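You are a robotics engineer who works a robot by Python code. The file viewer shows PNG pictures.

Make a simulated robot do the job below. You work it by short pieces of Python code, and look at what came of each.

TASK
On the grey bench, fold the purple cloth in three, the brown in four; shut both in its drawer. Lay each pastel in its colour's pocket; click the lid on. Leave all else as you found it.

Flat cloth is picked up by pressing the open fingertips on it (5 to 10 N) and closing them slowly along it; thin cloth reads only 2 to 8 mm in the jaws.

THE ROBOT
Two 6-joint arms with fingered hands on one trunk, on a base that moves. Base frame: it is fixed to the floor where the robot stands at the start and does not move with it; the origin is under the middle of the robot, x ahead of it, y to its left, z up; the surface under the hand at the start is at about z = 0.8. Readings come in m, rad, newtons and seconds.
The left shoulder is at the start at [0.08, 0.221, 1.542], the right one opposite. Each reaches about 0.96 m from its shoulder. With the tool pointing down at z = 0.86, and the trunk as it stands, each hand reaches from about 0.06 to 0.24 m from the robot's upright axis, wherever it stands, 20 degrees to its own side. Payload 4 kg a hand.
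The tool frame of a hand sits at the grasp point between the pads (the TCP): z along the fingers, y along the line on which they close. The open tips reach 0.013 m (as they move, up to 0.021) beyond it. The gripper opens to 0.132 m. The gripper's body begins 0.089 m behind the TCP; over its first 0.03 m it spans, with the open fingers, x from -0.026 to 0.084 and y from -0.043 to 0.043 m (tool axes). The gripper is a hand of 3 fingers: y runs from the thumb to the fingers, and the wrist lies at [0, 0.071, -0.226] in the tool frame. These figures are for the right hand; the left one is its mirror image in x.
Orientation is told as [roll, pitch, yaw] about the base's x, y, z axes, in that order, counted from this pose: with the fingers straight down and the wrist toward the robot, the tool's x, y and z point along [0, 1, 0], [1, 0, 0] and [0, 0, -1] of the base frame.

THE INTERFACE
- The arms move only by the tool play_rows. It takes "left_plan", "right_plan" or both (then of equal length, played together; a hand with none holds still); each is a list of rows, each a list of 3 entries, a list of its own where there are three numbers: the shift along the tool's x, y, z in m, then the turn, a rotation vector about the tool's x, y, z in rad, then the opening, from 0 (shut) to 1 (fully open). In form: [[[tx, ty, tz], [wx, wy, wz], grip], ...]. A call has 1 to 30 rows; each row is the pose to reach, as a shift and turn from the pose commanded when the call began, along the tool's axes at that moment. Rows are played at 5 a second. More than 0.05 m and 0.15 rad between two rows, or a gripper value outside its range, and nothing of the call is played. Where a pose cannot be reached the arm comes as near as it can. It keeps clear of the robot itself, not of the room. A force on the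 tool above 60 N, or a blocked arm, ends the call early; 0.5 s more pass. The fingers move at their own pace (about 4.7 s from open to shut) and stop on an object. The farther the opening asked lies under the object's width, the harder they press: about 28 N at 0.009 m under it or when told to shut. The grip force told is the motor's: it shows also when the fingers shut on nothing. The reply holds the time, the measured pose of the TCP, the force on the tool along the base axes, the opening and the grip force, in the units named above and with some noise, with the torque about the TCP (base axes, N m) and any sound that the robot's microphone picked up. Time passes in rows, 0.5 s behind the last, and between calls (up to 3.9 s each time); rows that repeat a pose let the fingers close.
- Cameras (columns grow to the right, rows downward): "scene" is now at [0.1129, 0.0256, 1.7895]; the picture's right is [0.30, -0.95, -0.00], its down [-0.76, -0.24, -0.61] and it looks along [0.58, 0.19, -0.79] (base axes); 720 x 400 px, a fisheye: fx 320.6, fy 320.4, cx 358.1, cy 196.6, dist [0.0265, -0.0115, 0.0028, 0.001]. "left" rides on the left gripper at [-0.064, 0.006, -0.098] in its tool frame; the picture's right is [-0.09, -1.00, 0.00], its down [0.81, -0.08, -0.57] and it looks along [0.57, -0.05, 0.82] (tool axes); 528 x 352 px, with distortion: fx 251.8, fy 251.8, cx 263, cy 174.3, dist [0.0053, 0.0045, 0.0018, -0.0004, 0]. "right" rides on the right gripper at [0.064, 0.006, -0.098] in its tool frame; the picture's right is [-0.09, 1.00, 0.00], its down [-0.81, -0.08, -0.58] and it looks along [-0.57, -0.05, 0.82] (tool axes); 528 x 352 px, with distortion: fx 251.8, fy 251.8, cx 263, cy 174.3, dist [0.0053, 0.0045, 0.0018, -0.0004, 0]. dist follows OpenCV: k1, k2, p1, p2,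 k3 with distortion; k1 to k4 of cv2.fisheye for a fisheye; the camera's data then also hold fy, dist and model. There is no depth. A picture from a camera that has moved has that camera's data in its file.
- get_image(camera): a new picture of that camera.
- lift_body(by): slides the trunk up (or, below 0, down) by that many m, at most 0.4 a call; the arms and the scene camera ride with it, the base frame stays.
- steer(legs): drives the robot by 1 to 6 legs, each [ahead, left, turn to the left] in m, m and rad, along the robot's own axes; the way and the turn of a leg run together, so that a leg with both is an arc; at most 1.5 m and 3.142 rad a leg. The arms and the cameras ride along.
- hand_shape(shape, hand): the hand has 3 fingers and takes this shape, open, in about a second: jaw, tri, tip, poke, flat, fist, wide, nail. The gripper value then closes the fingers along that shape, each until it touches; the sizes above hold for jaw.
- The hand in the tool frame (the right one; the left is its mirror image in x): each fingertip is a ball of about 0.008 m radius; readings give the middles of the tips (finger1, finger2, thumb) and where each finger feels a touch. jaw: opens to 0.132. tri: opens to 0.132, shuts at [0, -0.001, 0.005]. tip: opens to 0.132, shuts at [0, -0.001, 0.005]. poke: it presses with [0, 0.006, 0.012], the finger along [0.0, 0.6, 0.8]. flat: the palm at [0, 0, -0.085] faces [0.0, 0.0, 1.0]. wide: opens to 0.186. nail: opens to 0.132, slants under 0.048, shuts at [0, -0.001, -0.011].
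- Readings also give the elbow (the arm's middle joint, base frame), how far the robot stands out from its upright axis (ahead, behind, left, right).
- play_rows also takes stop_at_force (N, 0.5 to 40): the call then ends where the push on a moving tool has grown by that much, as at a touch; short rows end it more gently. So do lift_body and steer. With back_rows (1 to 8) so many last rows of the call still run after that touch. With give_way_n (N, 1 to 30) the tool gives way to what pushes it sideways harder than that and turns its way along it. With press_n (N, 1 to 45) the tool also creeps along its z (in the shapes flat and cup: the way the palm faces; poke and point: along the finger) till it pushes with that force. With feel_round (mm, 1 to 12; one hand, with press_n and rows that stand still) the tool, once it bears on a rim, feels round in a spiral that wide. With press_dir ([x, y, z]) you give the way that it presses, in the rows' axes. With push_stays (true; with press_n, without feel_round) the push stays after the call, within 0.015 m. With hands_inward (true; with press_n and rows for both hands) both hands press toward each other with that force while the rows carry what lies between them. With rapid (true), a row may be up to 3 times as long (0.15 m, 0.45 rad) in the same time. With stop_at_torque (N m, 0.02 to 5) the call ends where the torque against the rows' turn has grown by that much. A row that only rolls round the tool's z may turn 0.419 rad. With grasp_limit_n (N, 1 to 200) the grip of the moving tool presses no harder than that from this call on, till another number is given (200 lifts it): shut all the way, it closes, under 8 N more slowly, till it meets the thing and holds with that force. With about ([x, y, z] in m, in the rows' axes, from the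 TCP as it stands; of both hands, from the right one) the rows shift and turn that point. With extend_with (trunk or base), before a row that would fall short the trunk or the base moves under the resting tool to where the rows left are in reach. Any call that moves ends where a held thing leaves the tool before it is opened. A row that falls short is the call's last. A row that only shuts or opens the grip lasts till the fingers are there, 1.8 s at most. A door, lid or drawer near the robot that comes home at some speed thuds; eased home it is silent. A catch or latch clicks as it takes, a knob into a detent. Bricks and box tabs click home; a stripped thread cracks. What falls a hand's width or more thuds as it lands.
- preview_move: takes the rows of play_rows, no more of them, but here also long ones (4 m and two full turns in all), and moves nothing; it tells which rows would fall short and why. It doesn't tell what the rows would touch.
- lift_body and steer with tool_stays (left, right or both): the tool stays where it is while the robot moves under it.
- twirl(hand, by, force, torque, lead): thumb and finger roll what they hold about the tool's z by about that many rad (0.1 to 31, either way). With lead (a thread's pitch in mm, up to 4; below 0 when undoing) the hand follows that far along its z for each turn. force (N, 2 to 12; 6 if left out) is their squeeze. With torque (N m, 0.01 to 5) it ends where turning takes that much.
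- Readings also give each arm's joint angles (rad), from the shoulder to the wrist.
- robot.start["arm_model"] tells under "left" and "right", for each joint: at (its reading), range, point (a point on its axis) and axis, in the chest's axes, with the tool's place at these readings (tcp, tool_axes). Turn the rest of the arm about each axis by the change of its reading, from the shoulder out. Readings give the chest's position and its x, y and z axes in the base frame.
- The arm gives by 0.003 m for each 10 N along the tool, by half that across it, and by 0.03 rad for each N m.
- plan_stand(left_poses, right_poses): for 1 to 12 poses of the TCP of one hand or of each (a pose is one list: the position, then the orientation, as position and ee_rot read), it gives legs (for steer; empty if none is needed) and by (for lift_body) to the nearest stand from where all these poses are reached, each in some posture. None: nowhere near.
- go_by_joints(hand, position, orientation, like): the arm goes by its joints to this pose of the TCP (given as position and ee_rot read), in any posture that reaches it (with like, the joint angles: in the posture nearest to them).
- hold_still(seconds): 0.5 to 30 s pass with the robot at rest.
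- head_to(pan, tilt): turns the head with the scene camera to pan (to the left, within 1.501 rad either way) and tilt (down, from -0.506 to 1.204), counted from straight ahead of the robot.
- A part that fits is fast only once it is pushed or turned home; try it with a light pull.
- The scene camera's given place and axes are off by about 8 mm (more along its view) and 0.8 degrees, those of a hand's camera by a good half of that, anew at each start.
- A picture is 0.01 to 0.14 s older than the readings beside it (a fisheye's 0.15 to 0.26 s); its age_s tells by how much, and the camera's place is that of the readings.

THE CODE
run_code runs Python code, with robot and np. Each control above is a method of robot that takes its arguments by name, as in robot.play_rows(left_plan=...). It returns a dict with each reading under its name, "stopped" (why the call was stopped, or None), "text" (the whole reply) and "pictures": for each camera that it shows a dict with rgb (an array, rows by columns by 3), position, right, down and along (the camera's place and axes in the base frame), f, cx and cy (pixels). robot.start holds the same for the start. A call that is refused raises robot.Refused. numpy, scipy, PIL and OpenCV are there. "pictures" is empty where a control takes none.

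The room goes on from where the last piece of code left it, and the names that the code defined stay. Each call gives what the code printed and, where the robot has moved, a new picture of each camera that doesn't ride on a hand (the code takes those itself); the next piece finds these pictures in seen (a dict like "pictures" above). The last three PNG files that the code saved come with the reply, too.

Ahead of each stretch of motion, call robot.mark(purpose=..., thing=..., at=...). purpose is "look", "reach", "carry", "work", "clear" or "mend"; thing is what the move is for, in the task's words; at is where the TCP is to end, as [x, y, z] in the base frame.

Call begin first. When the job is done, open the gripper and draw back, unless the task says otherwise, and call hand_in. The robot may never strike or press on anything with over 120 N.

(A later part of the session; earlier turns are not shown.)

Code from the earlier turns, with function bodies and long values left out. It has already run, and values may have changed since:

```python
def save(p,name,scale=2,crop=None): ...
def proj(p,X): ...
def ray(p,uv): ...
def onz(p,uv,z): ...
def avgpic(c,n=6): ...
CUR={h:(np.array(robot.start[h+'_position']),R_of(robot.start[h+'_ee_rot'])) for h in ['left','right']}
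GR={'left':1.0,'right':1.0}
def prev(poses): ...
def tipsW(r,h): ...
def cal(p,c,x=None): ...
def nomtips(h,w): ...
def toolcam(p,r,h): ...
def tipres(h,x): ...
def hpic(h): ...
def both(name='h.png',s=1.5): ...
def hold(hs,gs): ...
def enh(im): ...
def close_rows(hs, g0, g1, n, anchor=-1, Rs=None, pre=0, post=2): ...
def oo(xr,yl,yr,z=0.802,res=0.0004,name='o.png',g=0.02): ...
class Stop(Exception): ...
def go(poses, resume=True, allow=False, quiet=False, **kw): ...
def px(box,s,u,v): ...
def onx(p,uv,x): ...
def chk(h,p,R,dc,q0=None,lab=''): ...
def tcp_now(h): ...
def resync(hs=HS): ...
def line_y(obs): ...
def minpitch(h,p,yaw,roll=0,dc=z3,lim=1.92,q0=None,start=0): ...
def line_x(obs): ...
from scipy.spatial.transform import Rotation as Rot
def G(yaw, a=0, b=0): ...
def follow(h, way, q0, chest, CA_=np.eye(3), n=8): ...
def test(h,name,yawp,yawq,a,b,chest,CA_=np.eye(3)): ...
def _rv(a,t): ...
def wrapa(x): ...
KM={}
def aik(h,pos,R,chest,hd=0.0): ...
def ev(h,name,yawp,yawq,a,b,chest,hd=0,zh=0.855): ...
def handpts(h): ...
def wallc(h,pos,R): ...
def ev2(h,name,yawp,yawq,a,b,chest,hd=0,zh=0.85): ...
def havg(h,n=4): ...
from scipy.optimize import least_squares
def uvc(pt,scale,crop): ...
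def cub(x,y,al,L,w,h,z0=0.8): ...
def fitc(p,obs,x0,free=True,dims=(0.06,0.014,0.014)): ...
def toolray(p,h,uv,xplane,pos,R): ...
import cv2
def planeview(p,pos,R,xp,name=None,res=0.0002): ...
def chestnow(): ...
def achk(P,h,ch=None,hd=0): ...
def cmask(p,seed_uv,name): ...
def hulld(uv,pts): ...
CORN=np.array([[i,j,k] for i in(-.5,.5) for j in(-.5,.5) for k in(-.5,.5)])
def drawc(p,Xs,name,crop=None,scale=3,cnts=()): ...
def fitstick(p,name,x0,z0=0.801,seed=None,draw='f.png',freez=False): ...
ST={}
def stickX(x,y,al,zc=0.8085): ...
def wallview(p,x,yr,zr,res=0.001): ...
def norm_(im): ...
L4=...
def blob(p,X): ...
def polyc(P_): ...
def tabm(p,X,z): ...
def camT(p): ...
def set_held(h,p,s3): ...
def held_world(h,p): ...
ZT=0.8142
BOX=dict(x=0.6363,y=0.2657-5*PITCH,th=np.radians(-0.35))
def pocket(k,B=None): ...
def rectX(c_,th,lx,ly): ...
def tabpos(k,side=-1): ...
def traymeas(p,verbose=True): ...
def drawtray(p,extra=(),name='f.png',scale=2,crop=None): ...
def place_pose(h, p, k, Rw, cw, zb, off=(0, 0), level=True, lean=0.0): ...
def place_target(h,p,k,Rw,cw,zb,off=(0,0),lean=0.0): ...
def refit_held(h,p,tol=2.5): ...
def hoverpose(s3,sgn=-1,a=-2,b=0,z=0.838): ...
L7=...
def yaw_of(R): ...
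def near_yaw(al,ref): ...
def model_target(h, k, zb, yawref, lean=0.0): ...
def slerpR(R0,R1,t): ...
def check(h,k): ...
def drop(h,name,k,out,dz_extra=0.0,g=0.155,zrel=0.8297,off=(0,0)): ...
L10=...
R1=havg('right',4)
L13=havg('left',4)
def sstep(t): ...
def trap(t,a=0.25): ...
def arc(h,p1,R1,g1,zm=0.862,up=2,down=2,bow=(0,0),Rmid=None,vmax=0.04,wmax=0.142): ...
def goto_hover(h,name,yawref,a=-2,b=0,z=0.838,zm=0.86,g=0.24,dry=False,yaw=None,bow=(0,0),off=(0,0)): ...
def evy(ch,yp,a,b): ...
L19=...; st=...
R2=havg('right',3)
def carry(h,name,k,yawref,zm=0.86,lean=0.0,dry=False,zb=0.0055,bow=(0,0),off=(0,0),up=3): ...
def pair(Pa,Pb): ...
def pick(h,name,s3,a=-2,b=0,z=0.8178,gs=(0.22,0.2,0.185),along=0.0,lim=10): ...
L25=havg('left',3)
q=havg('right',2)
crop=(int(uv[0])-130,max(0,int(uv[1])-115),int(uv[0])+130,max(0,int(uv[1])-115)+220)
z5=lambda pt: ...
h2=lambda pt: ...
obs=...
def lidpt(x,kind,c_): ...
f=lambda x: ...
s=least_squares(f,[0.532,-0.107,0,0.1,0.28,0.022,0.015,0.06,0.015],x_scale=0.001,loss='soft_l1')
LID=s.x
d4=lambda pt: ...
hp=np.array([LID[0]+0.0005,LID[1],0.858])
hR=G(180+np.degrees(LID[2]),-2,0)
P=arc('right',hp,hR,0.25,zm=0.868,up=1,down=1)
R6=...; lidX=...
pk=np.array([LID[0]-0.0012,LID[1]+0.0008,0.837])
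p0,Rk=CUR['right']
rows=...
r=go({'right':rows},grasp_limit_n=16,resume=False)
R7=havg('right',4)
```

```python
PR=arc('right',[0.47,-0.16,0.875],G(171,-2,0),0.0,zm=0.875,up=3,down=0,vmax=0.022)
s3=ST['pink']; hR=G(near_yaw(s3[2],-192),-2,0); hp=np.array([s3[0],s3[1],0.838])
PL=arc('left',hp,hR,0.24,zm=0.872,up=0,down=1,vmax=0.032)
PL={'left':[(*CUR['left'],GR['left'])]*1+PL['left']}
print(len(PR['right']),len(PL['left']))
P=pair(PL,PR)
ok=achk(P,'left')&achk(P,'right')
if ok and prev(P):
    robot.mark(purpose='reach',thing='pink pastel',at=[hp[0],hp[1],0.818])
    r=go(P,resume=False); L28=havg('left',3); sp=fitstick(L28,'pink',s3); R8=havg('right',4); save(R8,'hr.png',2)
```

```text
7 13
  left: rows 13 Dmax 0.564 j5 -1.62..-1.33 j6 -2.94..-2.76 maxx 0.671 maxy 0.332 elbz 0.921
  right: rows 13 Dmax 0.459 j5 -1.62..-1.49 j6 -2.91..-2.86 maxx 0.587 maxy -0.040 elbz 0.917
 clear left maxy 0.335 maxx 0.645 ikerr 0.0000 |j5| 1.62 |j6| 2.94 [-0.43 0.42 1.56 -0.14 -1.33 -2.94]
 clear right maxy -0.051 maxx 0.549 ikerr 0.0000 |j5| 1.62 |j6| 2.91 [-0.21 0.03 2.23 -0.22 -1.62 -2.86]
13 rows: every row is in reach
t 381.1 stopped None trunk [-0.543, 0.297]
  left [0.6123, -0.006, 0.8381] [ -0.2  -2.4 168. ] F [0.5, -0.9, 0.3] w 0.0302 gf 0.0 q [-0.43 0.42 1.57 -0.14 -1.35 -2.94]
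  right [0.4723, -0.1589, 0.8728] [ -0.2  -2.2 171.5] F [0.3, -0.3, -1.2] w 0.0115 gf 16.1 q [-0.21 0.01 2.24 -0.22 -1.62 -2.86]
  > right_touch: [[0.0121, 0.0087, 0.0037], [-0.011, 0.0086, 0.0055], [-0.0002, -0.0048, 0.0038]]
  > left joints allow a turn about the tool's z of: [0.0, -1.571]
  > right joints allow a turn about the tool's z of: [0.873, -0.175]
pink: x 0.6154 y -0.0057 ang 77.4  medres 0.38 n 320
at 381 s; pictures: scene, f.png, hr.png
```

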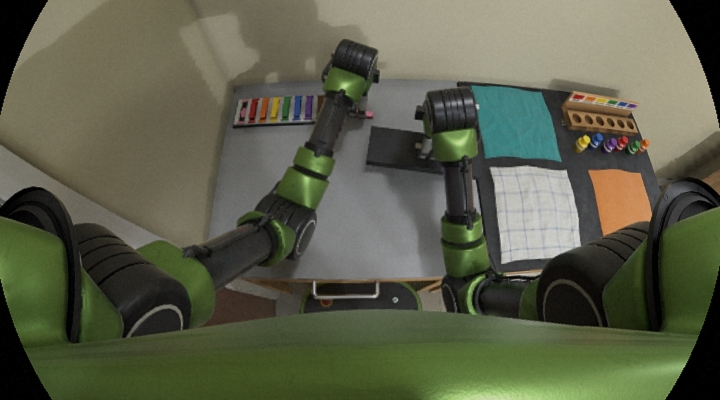

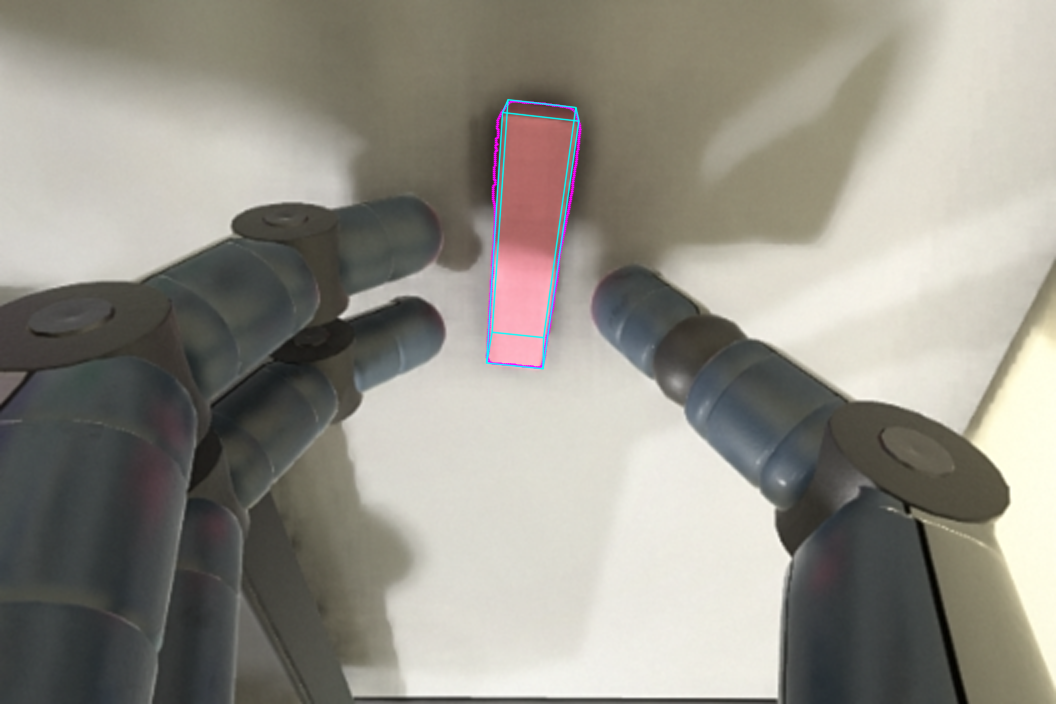

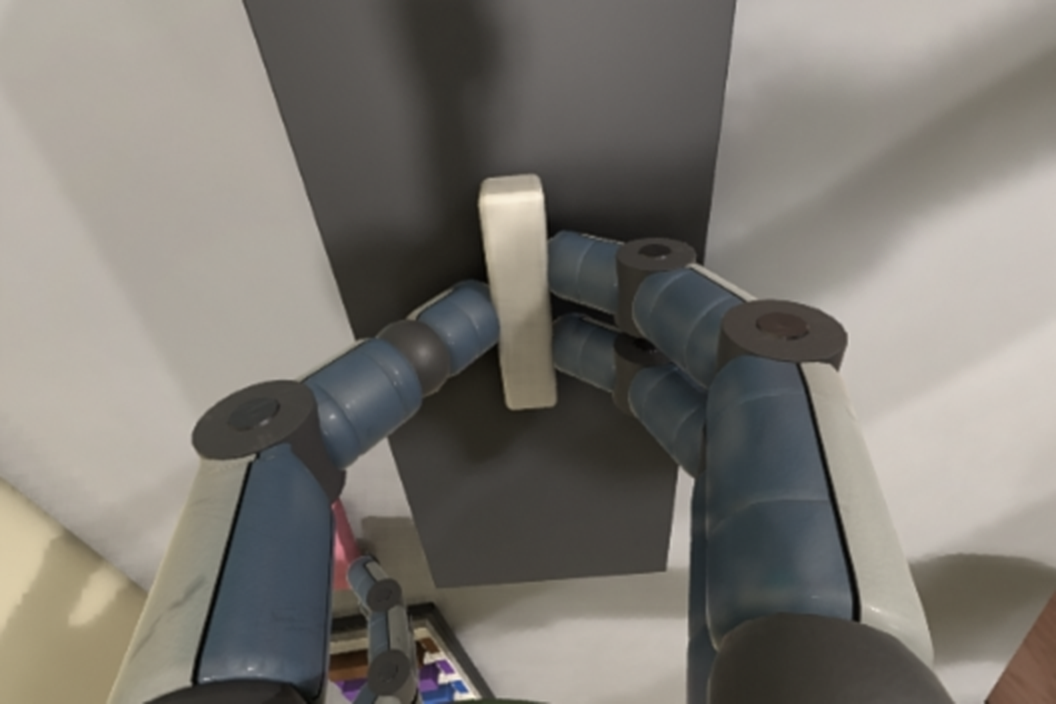

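```python
L29,sp2=pick('left','pink',sp,a=-0.8,z=0.818)
P=carry('left','pink',7,-90,lean=4.5,dry=True,zb=0.0065)
p_,R,g=P['left'][-1]; print(np.round(p_,4),np.round(R[:,2],3),'knuckle y',(p_+R@np.array([0,-0.059,-0.048]))[1])
if 0.009<st['left_gripper_width']<0.017 and R[1,2]>0.04:
    out=carry('left','pink',7,-90,lean=4.5,zb=0.0065,off=(-0.0015,-0.0008))
```

```text
t 383.2 stopped None trunk [-0.543, 0.297]
  left [0.6148, -0.0065, 0.8182] [  0.   -0.8 167.6] F [1.0, -1.1, -0.3] w 0.014 gf 10.2 q [-0.43 0.39 1.55 -0.14 -1.27 -2.93]
  > left_mean force: [0.88, -1.05, 0.05]
  > left_touch: [[-0.0113, 0.0081, 0.0049], [0.0126, 0.0086, 0.0042], [0.0003, -0.0074, 0.0035]]
  > right_mean force: [0.48, -0.5, -1.14]
  > right_touch: [[0.0116, 0.0087, 0.0039], [-0.011, 0.0096, 0.0046], [0.0008, -0.0048, 0.004]]
  > left joints allow a turn about the tool's z of: [0.0, -1.745]
pink: x 0.6167 y -0.0067 ang 75.9  medres 0.78 n 367
  left: rows 21 Dmax 0.604 j5 -1.81..-1.29 j6 -2.95..-1.81 maxx 0.704 maxy 0.382 elbz 0.958
 clear left maxy 0.335 maxx 0.693 ikerr 0.0000 |j5| 1.81 |j6| 2.95 [0.04 0.53 1.37 -0.78 -1.79 -1.81]
21 rows: every row is in reach
[0.637 0.329 0.838] [ 0.     0.065 -0.998] knuckle y 0.38486596258225947
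  left: rows 21 Dmax 0.603 j5 -1.81..-1.29 j6 -2.95..-1.82 maxx 0.702 maxy 0.381 elbz 0.958
 clear left maxy 0.335 maxx 0.691 ikerr 0.0000 |j5| 1.81 |j6| 2.95 [0.04 0.52 1.37 -0.78 -1.79 -1.81]
21 rows: every row is in reach
t 387.9 stopped None trunk [-0.543, 0.297]
  left [0.6357, 0.3281, 0.8382] [ -0.2   3.8 -88.9] F [0.6, -0.4, 0.1] w 0.014 gf 9.7 q [0.04 0.52 1.39 -0.79 -1.80 -1.82]
  > left_touch: [[-0.011, 0.0081, 0.0048], [0.0115, 0.0079, 0.0055], [0.0001, -0.0077, 0.0036]]
  > right_touch: [[0.0126, 0.009, 0.0041], [-0.0116, 0.0083, 0.0048], [-0.0005, -0.0047, 0.0046]]
  > left joints allow a turn about the tool's z of: [1.222, -0.349]
  held corr mm [-1.  -0.4  2.1] deg [ 0.  -0.1  0.8] medres 0.51 inl 0.72
  tabs mm [(5, -1, np.float64(-0.4), np.float64(-0.4)), (6, -1, np.float64(-0.4), np.float64(-0.4)), (7, -1, np.float64(-0.5), np.float64(-0.2))]
  stick-pocket mm [-0.1 -0.3 14.8] [ -4.5  -0.2 179.5]
at 388 s; pictures: scene, g.png, f.png
```

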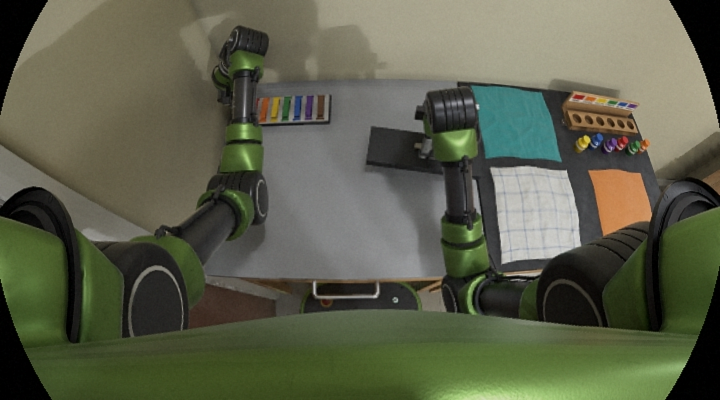

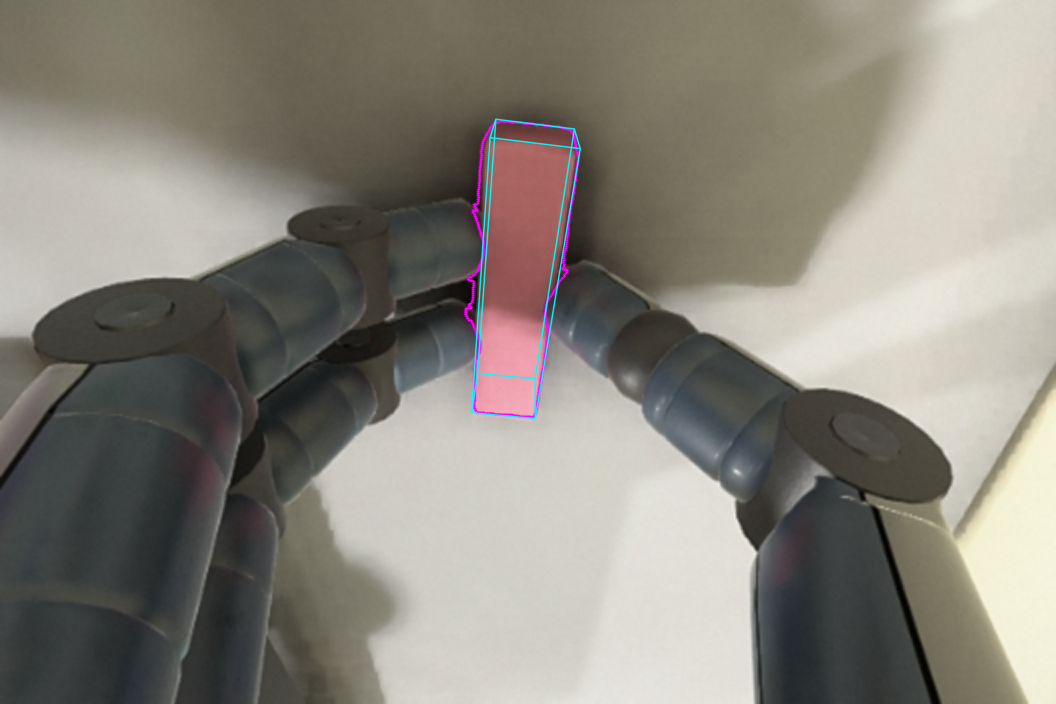

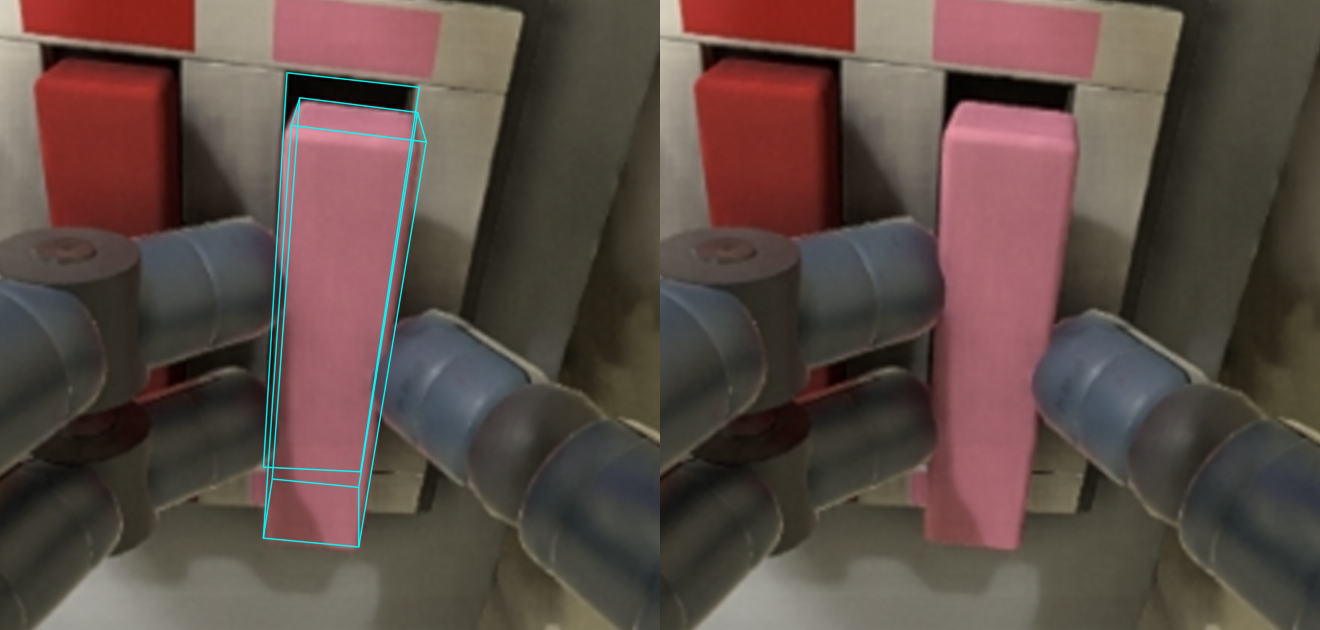

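```python
L30=drop('left','pink',7,out,zrel=0.831,g=0.145,off=(0.0002,-0.0001))
```

```text
corr mm [-0.1 -0.1] dz -7.4 dal 0.2
t 389.0 stopped None trunk [-0.543, 0.297]
  left [0.6357, 0.3285, 0.8316] [ -0.2   3.7 -88.9] F [0.4, -0.2, 2.0] w 0.0137 gf 9.8 q [0.04 0.51 1.38 -0.79 -1.78 -1.81]
  > left_touch: [[-0.0112, 0.0112, 0.004], [0.012, 0.0112, 0.0049], [0.0005, -0.0083, 0.0035]]
  > right_touch: [[0.0124, 0.009, 0.0037], [-0.0126, 0.0089, 0.0048], [0.0, -0.0049, 0.004]]
  > left joints allow a turn about the tool's z of: [1.222, -0.349]
t 390.1 stopped None trunk [-0.543, 0.297]
  left [0.6358, 0.3283, 0.8314] [ -0.2   3.7 -88.9] F [0.5, 1.8, 2.3] w 0.0187 gf 0.0 q [0.04 0.51 1.38 -0.79 -1.78 -1.81]
  > left_mean force: [0.31, 1.03, 2.13]
  > left_touch: [[-0.0118, 0.0236, 0.006], [0.011, 0.0236, 0.0052], -]
  > right_mean force: [0.49, -0.5, -1.13]
  > right_touch: [[0.0125, 0.0097, 0.0041], [-0.012, 0.0087, 0.0056], [0.0, -0.005, 0.0043]]
  > left joints allow a turn about the tool's z of: [1.222, -0.349]
at 390 s; pictures: scene, d.png
```

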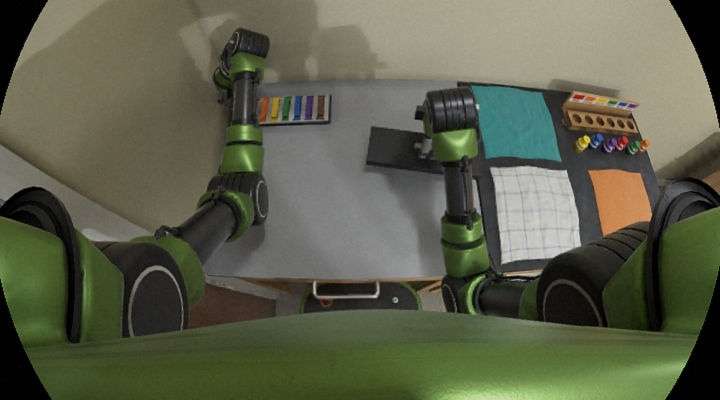

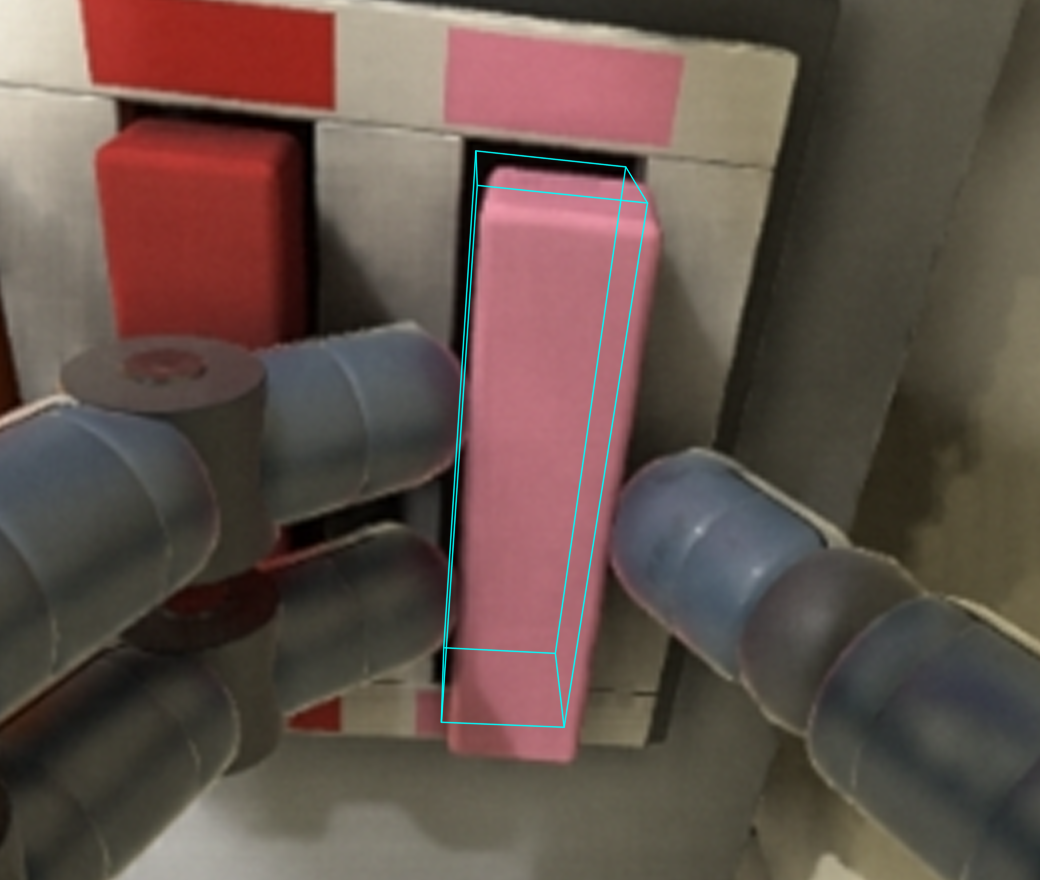

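```python
p1,R1_=CUR['left']; Rn=_rv([1,0,0],np.radians(-1.7))@R1_
robot.mark(purpose='mend',thing='pink pastel',at=(p1+[0,0,0.002]).tolist())
r=go({'left':[(p1,R1_,0.0),(p1,R1_,0.0),(p1+[-0.0005,-0.0003,0.0015],Rn,0.0),(p1+[-0.001,-0.0005,0.0022],Rn,0.0)]},resume=False,allow=True,grasp_limit_n=8)
out=check('left',7)
```

```text
t 391.8 stopped None trunk [-0.543, 0.297]
  left [0.6349, 0.3274, 0.8328] [  0.    2.  -88.9] F [1.3, -1.0, -1.0] w 0.0148 gf 7.9 q [0.05 0.51 1.39 -0.76 -1.79 -1.82]
  > left_touch: [[-0.0112, 0.0069, 0.0042], [0.0115, 0.0066, 0.0036], [0.0002, -0.0091, 0.0042]]
  > right_touch: [[0.0121, 0.0082, 0.0039], [-0.0118, 0.0089, 0.0052], [-0.0002, -0.0049, 0.0032]]
  > left joints allow a turn about the tool's z of: [1.222, -0.349]
  held corr mm [-0.8  0.3  0.8] deg [ 0.1 -1.4  0.3] medres 0.70 inl 0.51
  tabs mm [(5, -1, np.float64(-0.4), np.float64(-0.3)), (6, -1, np.float64(-0.4), np.float64(-0.1)), (7, -1, np.float64(-0.5), np.float64(0.0))]
  stick-pocket mm [-1.  -1.1  9.4] [ -2.7   0.1 179.4]
at 392 s; pictures: scene, f.png
```

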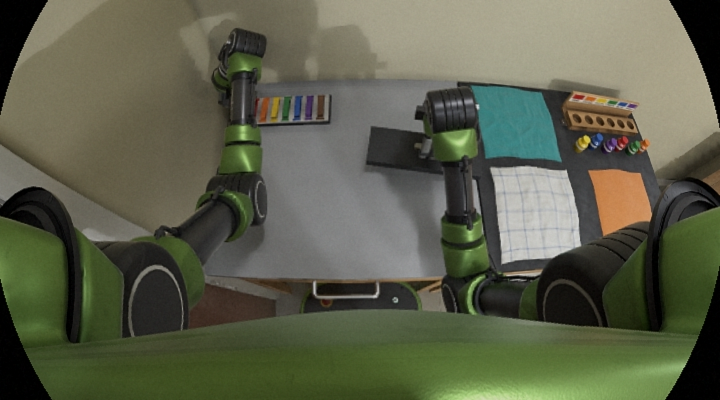

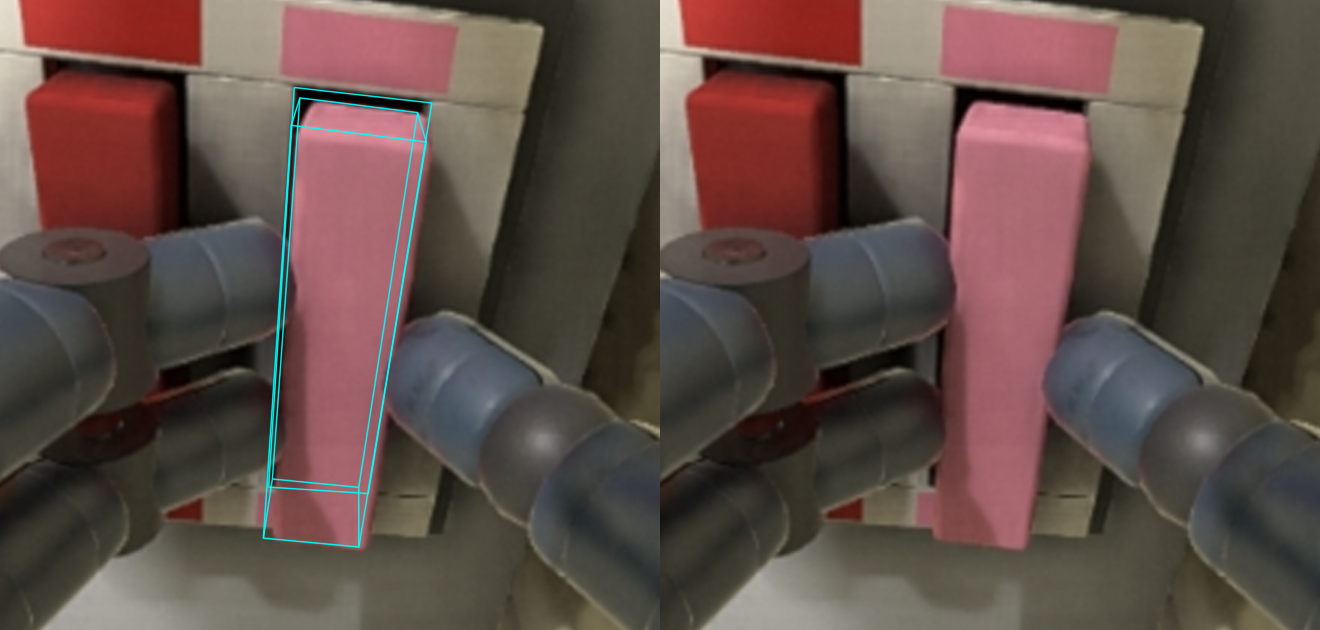

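```python
p1,R1_=CUR['left']
r=go({'left':[(p1+[0.0003,-0.001,-0.0004],R1_,0.0),(p1+[0.0003,-0.001,-0.0015],R1_,0.0)]},resume=False,allow=True)
q0_=havg('left',2); uv=np.ravel(proj(q0_,pocket(7))); crop=(int(uv[0])-130,max(0,int(uv[1])-115),int(uv[0])+130,max(0,int(uv[1])-115)+220)
drawc(q0_,[],'d.png',crop=crop,scale=4);
```

```text
t 392.4 stopped None trunk [-0.543, 0.297]
  left [0.6348, 0.3268, 0.8319] [  0.    2.  -88.9] F [1.3, -0.8, -0.7] w 0.0148 gf 8.1 q [0.05 0.51 1.39 -0.76 -1.79 -1.81]
  > left_touch: [[-0.011, 0.0069, 0.0033], [0.0114, 0.0069, 0.003], [-0.0001, -0.0084, 0.004]]
  > right_touch: [[0.0116, 0.0094, 0.0044], [-0.0117, 0.0086, 0.0046], [0.0001, -0.0051, 0.004]]
  > left joints allow a turn about the tool's z of: [1.222, -0.349]
at 392 s; pictures: scene, d.png
```

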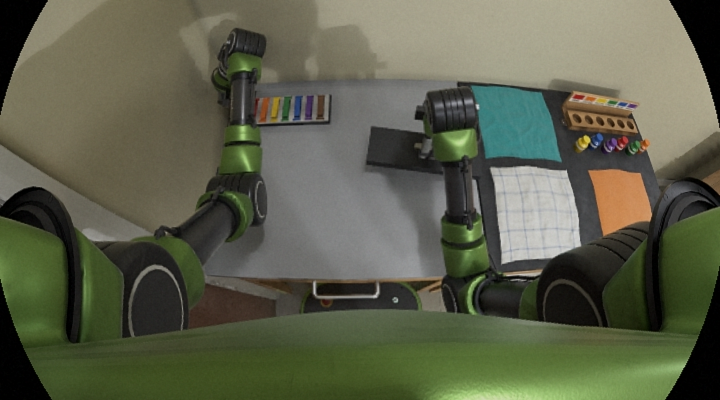

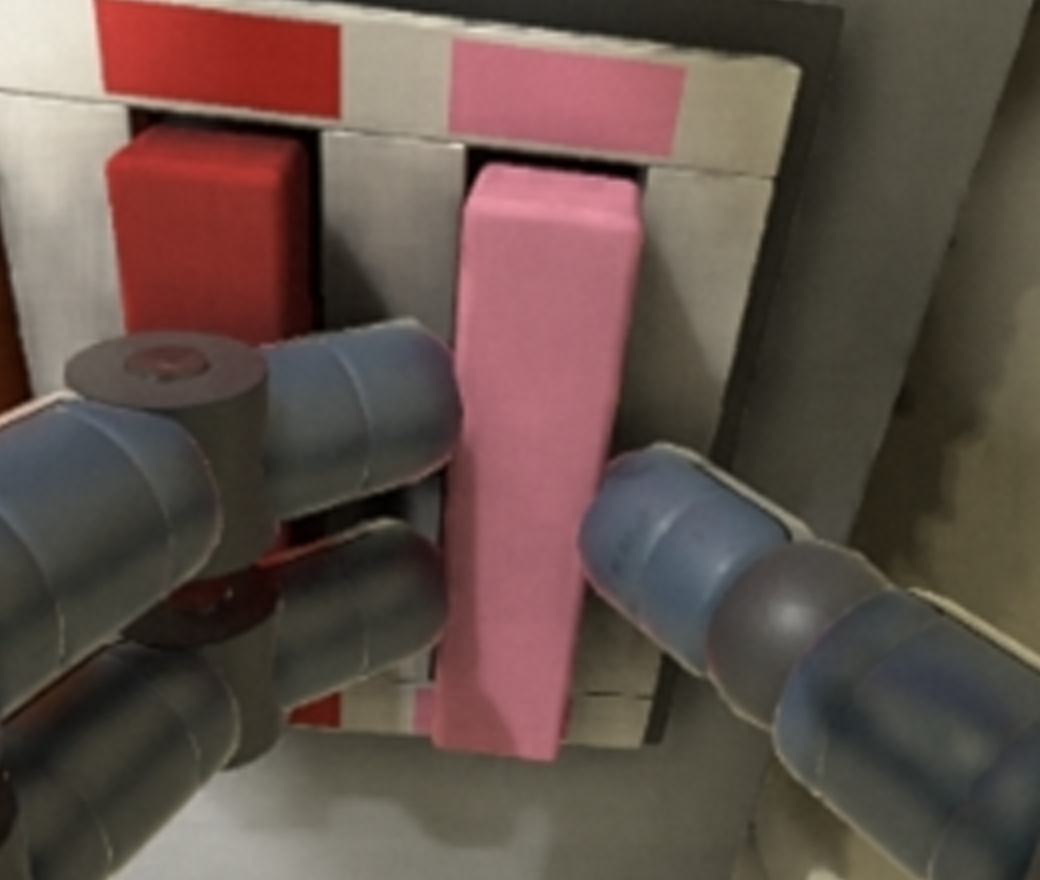

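```python
p1,R1_=CUR['left']
robot.mark(purpose='clear',thing='pink pastel',at=(p1+[0,0,0.025]).tolist())
r=go({'left':[(p1+[0,-0.0002,-0.0003],R1_,0.0),(p1+[0,-0.0002,-0.0003],R1_,0.15)]},resume=False,allow=True)
q0_=havg('left',2); drawc(q0_,[stickX(*pocket(7)[:2],BOX['th'],0.808+0.0075)],'d.png',crop=crop,scale=4);
```

```text
t 393.7 stopped None trunk [-0.543, 0.297]
  left [0.6347, 0.3267, 0.8314] [  0.    2.  -88.9] F [1.1, 1.7, 0.7] w 0.0187 gf 0.1 q [0.04 0.51 1.39 -0.76 -1.79 -1.81]
  > left_touch: [[-0.012, 0.0228, 0.0055], [0.0109, 0.024, 0.0061], -]
  > right_touch: [[0.0119, 0.0092, 0.0035], [-0.012, 0.0088, 0.004], [0.0, -0.0052, 0.004]]
  > left joints allow a turn about the tool's z of: [1.222, -0.349]
at 394 s; pictures: scene, d.png
```

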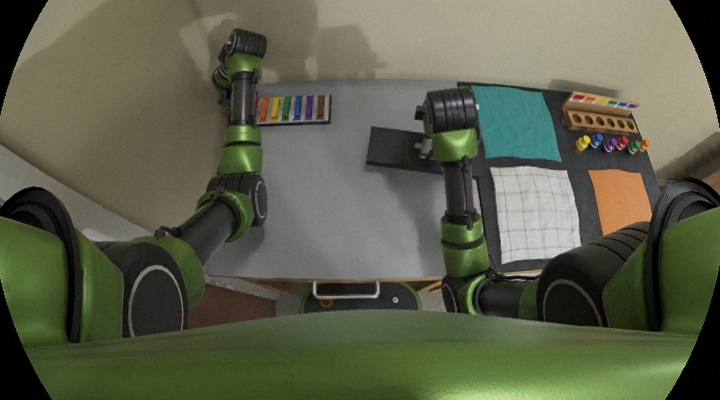

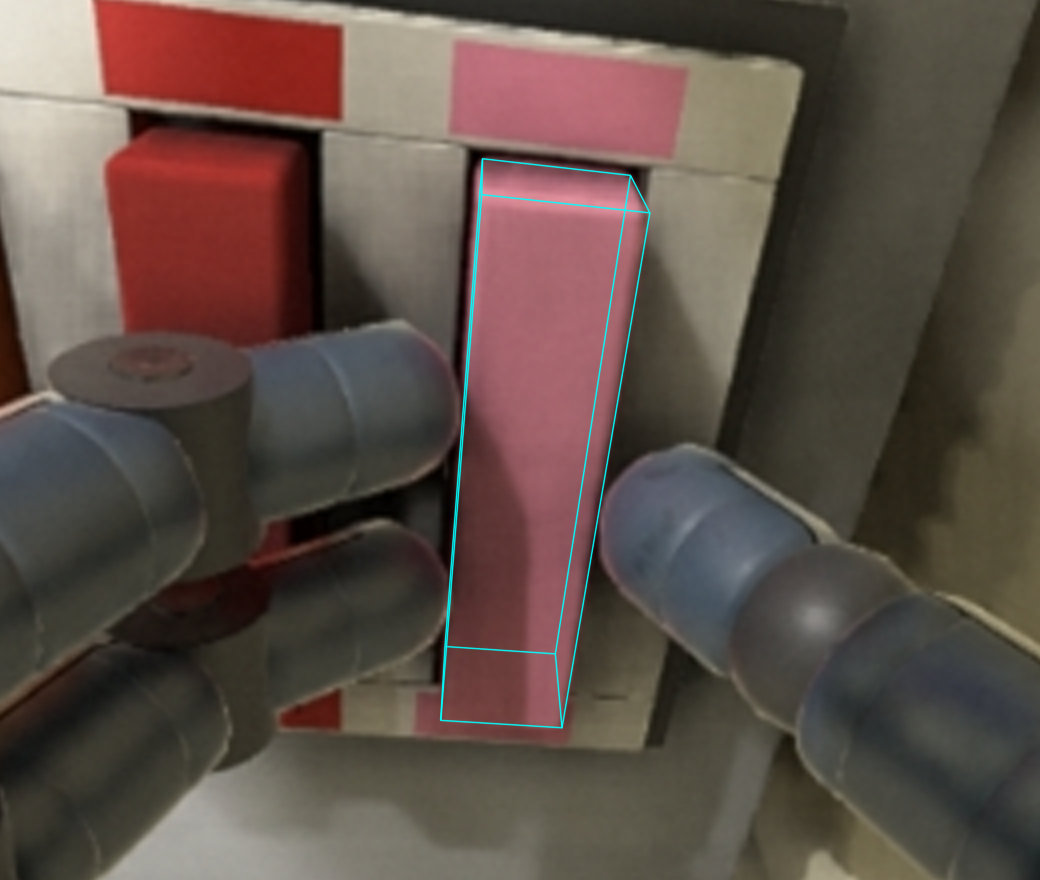

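```python
from scipy.ndimage import map_coordinates
def edgepts(p,A,B,inside,n=40,w=5,sign=1,mingrad=12):
    # sub-pixel edge points near the projected segment A-B; sign=+1: brighter away from 'inside'
    g=cv2.GaussianBlur(p['rgb'].astype(np.float32).mean(2),(0,0),0.6); H_,Wd=g.shape; out=[]
    ui=np.ravel(proj(p,inside))
    for t in np.linspace(0.02,0.98,n):
        X=A+(B-A)*t; C,o=camT(p)
        if (X-o)@C[:,2]<0.03: continue
        u=np.ravel(proj(p,X)); u2=np.ravel(proj(p,X+(B-A)*0.01)); d=u2-u; d/=np.linalg.norm(d); nn=np.array([-d[1],d[0]])
        if nn@(u-np.ravel(proj(p,X+(inside-(A+B)/2)*0.05)))<0: nn=-nn
        if not(w+1<u[0]<Wd-w-2 and w+1<u[1]<H_-w-2): continue
        s_=np.arange(-w,w+0.01,0.1); pr=np.mean([map_coordinates(g,[u[1]+s_*nn[1]+k*d[1],u[0]+s_*nn[0]+k*d[0]],order=1) for k in (-1,0,1)],0)
        gr=sign*(pr[10:]-pr[:-10]); i=gr.argmax()
        if gr[i]<mingrad or i<2 or i>len(gr)-3: continue
        m=gr>0.6*gr[i]; lo=i;hi=i
        while lo>0 and m[lo-1]: lo-=1
        while hi<len(gr)-1 and m[hi+1]: hi+=1
        sc=(s_[5:-5][lo:hi+1]*gr[lo:hi+1]).sum()/gr[lo:hi+1].sum()
        out.append(u+sc*nn)
    return np.array(out).reshape(-1,2)
def linedist(p,A,B,uvs):
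    C,o=camT(p); nrm=np.cross(A-o,B-o); nrm/=np.linalg.norm(nrm)
    d=np.array([np.ravel(ray(p,u)) for u in uvs]); d/=np.linalg.norm(d,axis=1,keepdims=True)
    return d@nrm*p['f']
LW,LL,LH=0.0978,0.2796,0.0213
def lidcorn(R,t,z=1): # t: middle of the lid's top face
    return [t+R@np.array([i*LW/2,j*LL/2,(z-1)*LH]) for i,j in((-1,-1),(1,-1),(1,1),(-1,1))]  # near-right, far-right, far-left, near-left
def lid_obs_right(p,R,t):
    c_=lidcorn(R,t); o=[]
    for a,b in ((0,3),(1,2),(3,2)):
        e=edgepts(p,c_[a],c_[b],t,n=70 if (a,b)!=(3,2) else 25,w=9,mingrad=20)
        o.append((p,a,b,1,e))
    return o
def fit_lid(obs,R0,t0,free='xyt',prior=None):
    idx={'x':0,'y':1,'z':2,'r':3,'p':4,'t':5}; I=[idx[k] for k in free]
    def pose(v):
        x=np.zeros(6); x[I]=v; return Rot.from_rotvec(x[3:]).as_matrix()@R0,t0+x[:3]
    def f(v):
        R,t=pose(v); r_=[linedist(p,lidcorn(R,t,z)[a],lidcorn(R,t,z)[b],e) for p,a,b,z,e in obs if len(e)]
        if prior is not None: r_.append(v/np.array(prior))
        return np.concatenate(r_)
    s=least_squares(f,np.zeros(len(I)),x_scale=[0.001 if i<3 else 0.01 for i in I],loss='soft_l1',f_scale=0.5)
    s=least_squares(f,s.x,x_scale=[0.001 if i<3 else 0.01 for i in I],loss='cauchy',f_scale=0.4)
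    R,t=pose(s.x); print('lid',np.round(t,4).tolist(),Rot.from_matrix(R).as_euler('xyz',degrees=True).round(2),'medres %.2f'%np.median(np.abs(s.fun)),[len(o[4]) for o in obs]); return R,t
t0=np.array([LID[0]-0.002,LID[1]+0.002,0.8223])
o6=lid_obs_right(R6,np.eye(3),t0+[0.0015,0,0]); Rl6,tl6=fit_lid(o6,np.eye(3),t0); fit_lid(o6,np.eye(3),t0,'xyzpt')
o7=lid_obs_right(R7,np.eye(3),t0); Rl7,tl7=fit_lid(o7,np.eye(3),t0); fit_lid(o7,np.eye(3),t0,'xyzpt'); fit_lid(o7,np.eye(3),t0,'xyzrpt',prior=[1,1,1,0.01,1,1])
C,o=camT(R7); LIDH=(C.T@Rl7,C.T@(tl7-o))
R9=havg('right',4); C,o=camT(R9); Rl,tl=C@LIDH[0],o+C@LIDH[1]
print('predicted',tl.round(4),Rot.from_matrix(Rl).as_euler('xyz',degrees=True).round(2))
o9=lid_obs_right(R9,Rl,tl); fit_lid(o9,Rl,tl,'xyt'); fit_lid(o9,Rl,tl,'xrt');
drawc(R9,[np.array(lidcorn(Rl,tl))],'f.png',scale=2,cnts=[o_[4] for o_ in o9]);
```

```text
lid [0.5319, -0.1034, 0.8223] [0.   0.   0.05] medres 0.23 [31, 37, 25]
lid [0.5315, -0.105, 0.8234] [-0.   -0.45  0.18] medres 0.17 [31, 37, 25]
lid [0.5299, -0.1026, 0.8223] [ 0.    0.   -0.05] medres 0.19 [29, 34, 25]
lid [0.5293, -0.1047, 0.8235] [-0.   -0.54  0.05] medres 0.15 [29, 34, 25]
lid [0.5293, -0.1064, 0.8235] [ 0.42 -0.49  0.12] medres 0.04 [29, 34, 25]
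predicted [ 0.471 -0.155  0.858] [ 0.2   0.34 -8.59]
lid [0.4717, -0.1543, 0.8582] [ 0.2   0.34 -8.72] medres 0.13 [30, 43, 25]
lid [0.4716, -0.1548, 0.8582] [ 0.33  0.36 -8.66] medres 0.13 [30, 43, 25]
at 394 s; pictures: f.png
```

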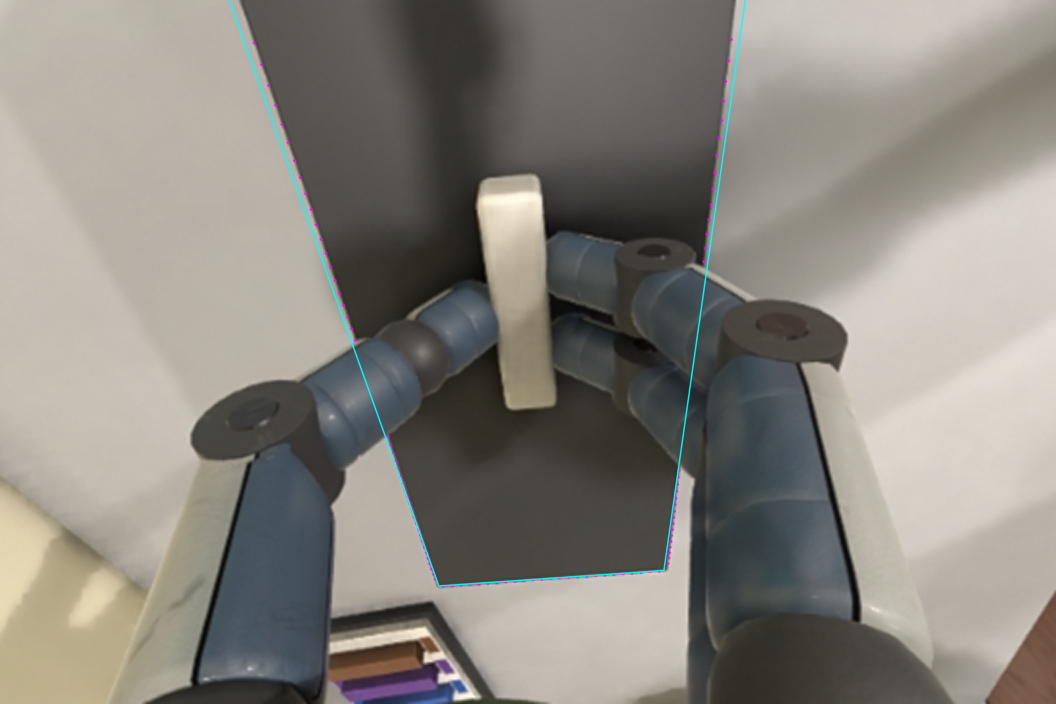

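```python
# lid pose in the right tool frame, from the moment of gripping
C7,o7_=camT(R7); C9,o9_=camT(R9); mp,mR=tcp_now('right')
tl_grip=np.array([0.5295,-0.1058,0.8223]); Rl_grip=_rv([0,0,1],np.radians(0.0))
Rl=C9@C7.T@Rl_grip; tl=o9_+C9@C7.T@(tl_grip-o7_)+[0.0003,0,0]
LIDT=(mR.T@Rl,mR.T@(tl-mp)); print(LIDT[1])
BC=np.array([0.6364,0.2170]); Bth=np.radians(-0.15)
def lid_target(zb,bc=None,th=None):
    bc=BC if bc is None else bc; th=Bth if th is None else th
    R=_rv([0,0,1],th)@LIDT[0].T; return np.array([bc[0],bc[1],zb+LH])-R@LIDT[1],R
tp,tR=lid_target(ZT+0.0045); print(tp,yaw_of(tR))
PL=arc('left',[0.445,0.275,0.862],G(-128,6,-12),0.55,zm=0.866,up=2,down=0,vmax=0.032)
PR=arc('right',tp,tR,0.0,zm=0.878,up=0,down=2,vmax=0.033)
PR={'right':[(*CUR['right'],0.0)]*2+PR['right']}
print(len(PL['left']),len(PR['right']))
P=pair(PL,PR); ok=achk(P,'left')&achk(P,'right'); print(ok,prev(P))
ch=np.array(st['chest position'])
def segd(a,b,c_,d_):
    s_=np.linspace(0,1,15)[:,None]; A=a+(b-a)*s_; B=c_+(d_-c_)*s_; return np.linalg.norm(A[:,None]-B[None],axis=2).min()
for (pl,Rl_,_),(pr,Rr_,_) in list(zip(P['left'],P['right']))[::2]:
    el=aik('left',pl,Rl_,ch)[2]; er=aik('right',pr,Rr_,ch)[2]; wl=pl+Rl_@KM['left']['wt']; wr=pr+Rr_@KM['right']['wt']
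    print(np.round(pl,3),np.round(pr,3),'gap %.3f'%min(segd(*a,*b) for a in((el,wl),(wl,pl)) for b in((er,wr),(wr,pr))),'knuckle y %.3f'%wallc('left',pl,Rl_)[1])
```

```text
[0.001 0.001 0.015]
[0.638 0.218 0.855] 179.87235887814967
9 19
  left: rows 19 Dmax 0.599 j5 -1.83..-1.47 j6 -2.31..-1.83 maxx 0.702 maxy 0.380 elbz 0.914
  right: rows 19 Dmax 0.692 j5 -1.63..-1.18 j6 -2.86..-2.34 maxx 0.694 maxy 0.285 elbz 0.917
 clear left maxy 0.338 maxx 0.691 ikerr 0.0000 |j5| 1.83 |j6| 2.32 [0.03 -0.18 2.35 -0.47 -1.47 -2.32]
 clear right maxy 0.274 maxx 0.655 ikerr 0.0000 |j5| 1.63 |j6| 2.86 [-0.73 0.89 0.78 -0.47 -1.18 -2.34]
19 rows: every row is in reach
True True
[0.634 0.327 0.843] [ 0.472 -0.158  0.875] gap 0.389 knuckle y 0.380
[0.613 0.321 0.865] [ 0.477 -0.147  0.877] gap 0.376 knuckle y 0.375
[0.554 0.305 0.866] [ 0.496 -0.104  0.878] gap 0.328 knuckle y 0.361
[0.495 0.289 0.866] [ 0.522 -0.044  0.878] gap 0.269 knuckle y 0.345
[0.448 0.276 0.862] [0.549 0.015 0.878] gap 0.248 knuckle y 0.337
[0.448 0.276 0.862] [0.575 0.075 0.878] gap 0.214 knuckle y 0.337
[0.448 0.276 0.862] [0.601 0.135 0.878] gap 0.186 knuckle y 0.337
[0.448 0.276 0.862] [0.626 0.19  0.878] gap 0.164 knuckle y 0.337
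[0.448 0.276 0.862] [0.637 0.217 0.869] gap 0.156 knuckle y 0.337
[0.448 0.276 0.862] [0.638 0.218 0.855] gap 0.154 knuckle y 0.337
at 394 s; pictures: scene
```

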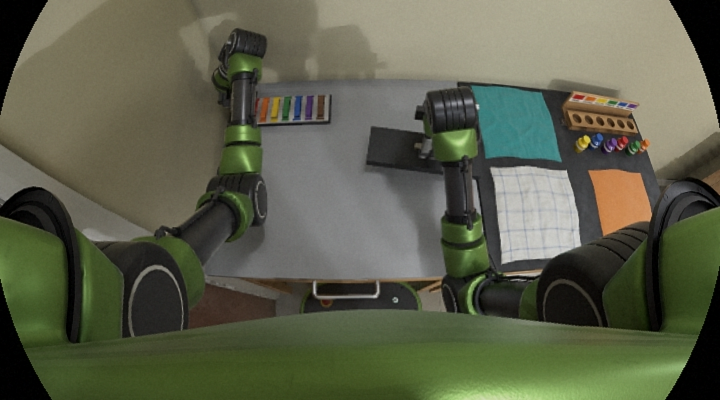

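```python
p1,R1_=CUR['left']; keep=CUR['left']
pre=[(p1+[0,0.0012,0.002],R1_,0.15),(p1+[0,0.0012,0.007],R1_,0.15)]
CUR['left']=(pre[-1][0],R1_); PL=arc('left',[0.443,0.274,0.862],G(-128,6,-12),0.55,zm=0.866,up=1,down=0,vmax=0.032); CUR['left']=keep
PL={'left':pre+PL['left']}
PR=arc('right',[0.615,0.0,0.878],G(177,-2,0),0.0,zm=0.878,up=0,down=0,vmax=0.033)
PR={'right':[(*CUR['right'],0.0)]*max(0,len(PL['left'])-len(PR['right']))+PR['right']}
P=pair(PL,PR); ok=achk(P,'left')&achk(P,'right')
if ok and prev(P):
    robot.mark(purpose='carry',thing='lid of the pastel box',at=[0.638,0.218,0.843])
    r=go(P,resume=False)
    L31=havg('left',4); R10=havg('right',4); S5=avgpic('scene',5)
    save(L31,'hl.png',2); save(R10,'hr.png',2); save(S5,'s.png',7,crop=(225,75,385,155))
```

```text
left: rows 10 Dmax 0.603 j5 -1.82..-1.47 j6 -2.31..-1.81 maxx 0.702 maxy 0.382 elbz 0.914
  right: rows 10 Dmax 0.551 j5 -1.63..-1.48 j6 -2.86..-2.71 maxx 0.670 maxy 0.067 elbz 0.917
 clear left maxy 0.337 maxx 0.691 ikerr 0.0000 |j5| 1.82 |j6| 2.31 [0.03 -0.19 2.35 -0.48 -1.47 -2.31]
 clear right maxy 0.056 maxx 0.627 ikerr 0.0000 |j5| 1.63 |j6| 2.86 [-0.44 0.46 1.62 -0.30 -1.48 -2.71]
10 rows: every row is in reach
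t 396.4 stopped None trunk [-0.543, 0.297]
  left [0.4466, 0.2751, 0.8622] [  11.9    5.7 -127.5] F [1.1, -0.7, -0.8] w 0.0716 gf 0.0 q [0.03 -0.20 2.36 -0.47 -1.48 -2.32]
  right [0.6131, -0.0013, 0.8759] [ -0.2  -2.2 176.9] F [0.0, -0.8, -1.1] w 0.0119 gf 15.8 q [-0.44 0.45 1.63 -0.29 -1.49 -2.71]
  > right_touch: [[0.0114, 0.0084, 0.0039], [-0.0124, 0.0089, 0.005], [0.0002, -0.0043, 0.0044]]
  > left joints allow a turn about the tool's z of: [0.524, -0.698]
  > right joints allow a turn about the tool's z of: [1.222, -0.175]
at 396 s; pictures: scene, hl.png, hr.png, s.png
```

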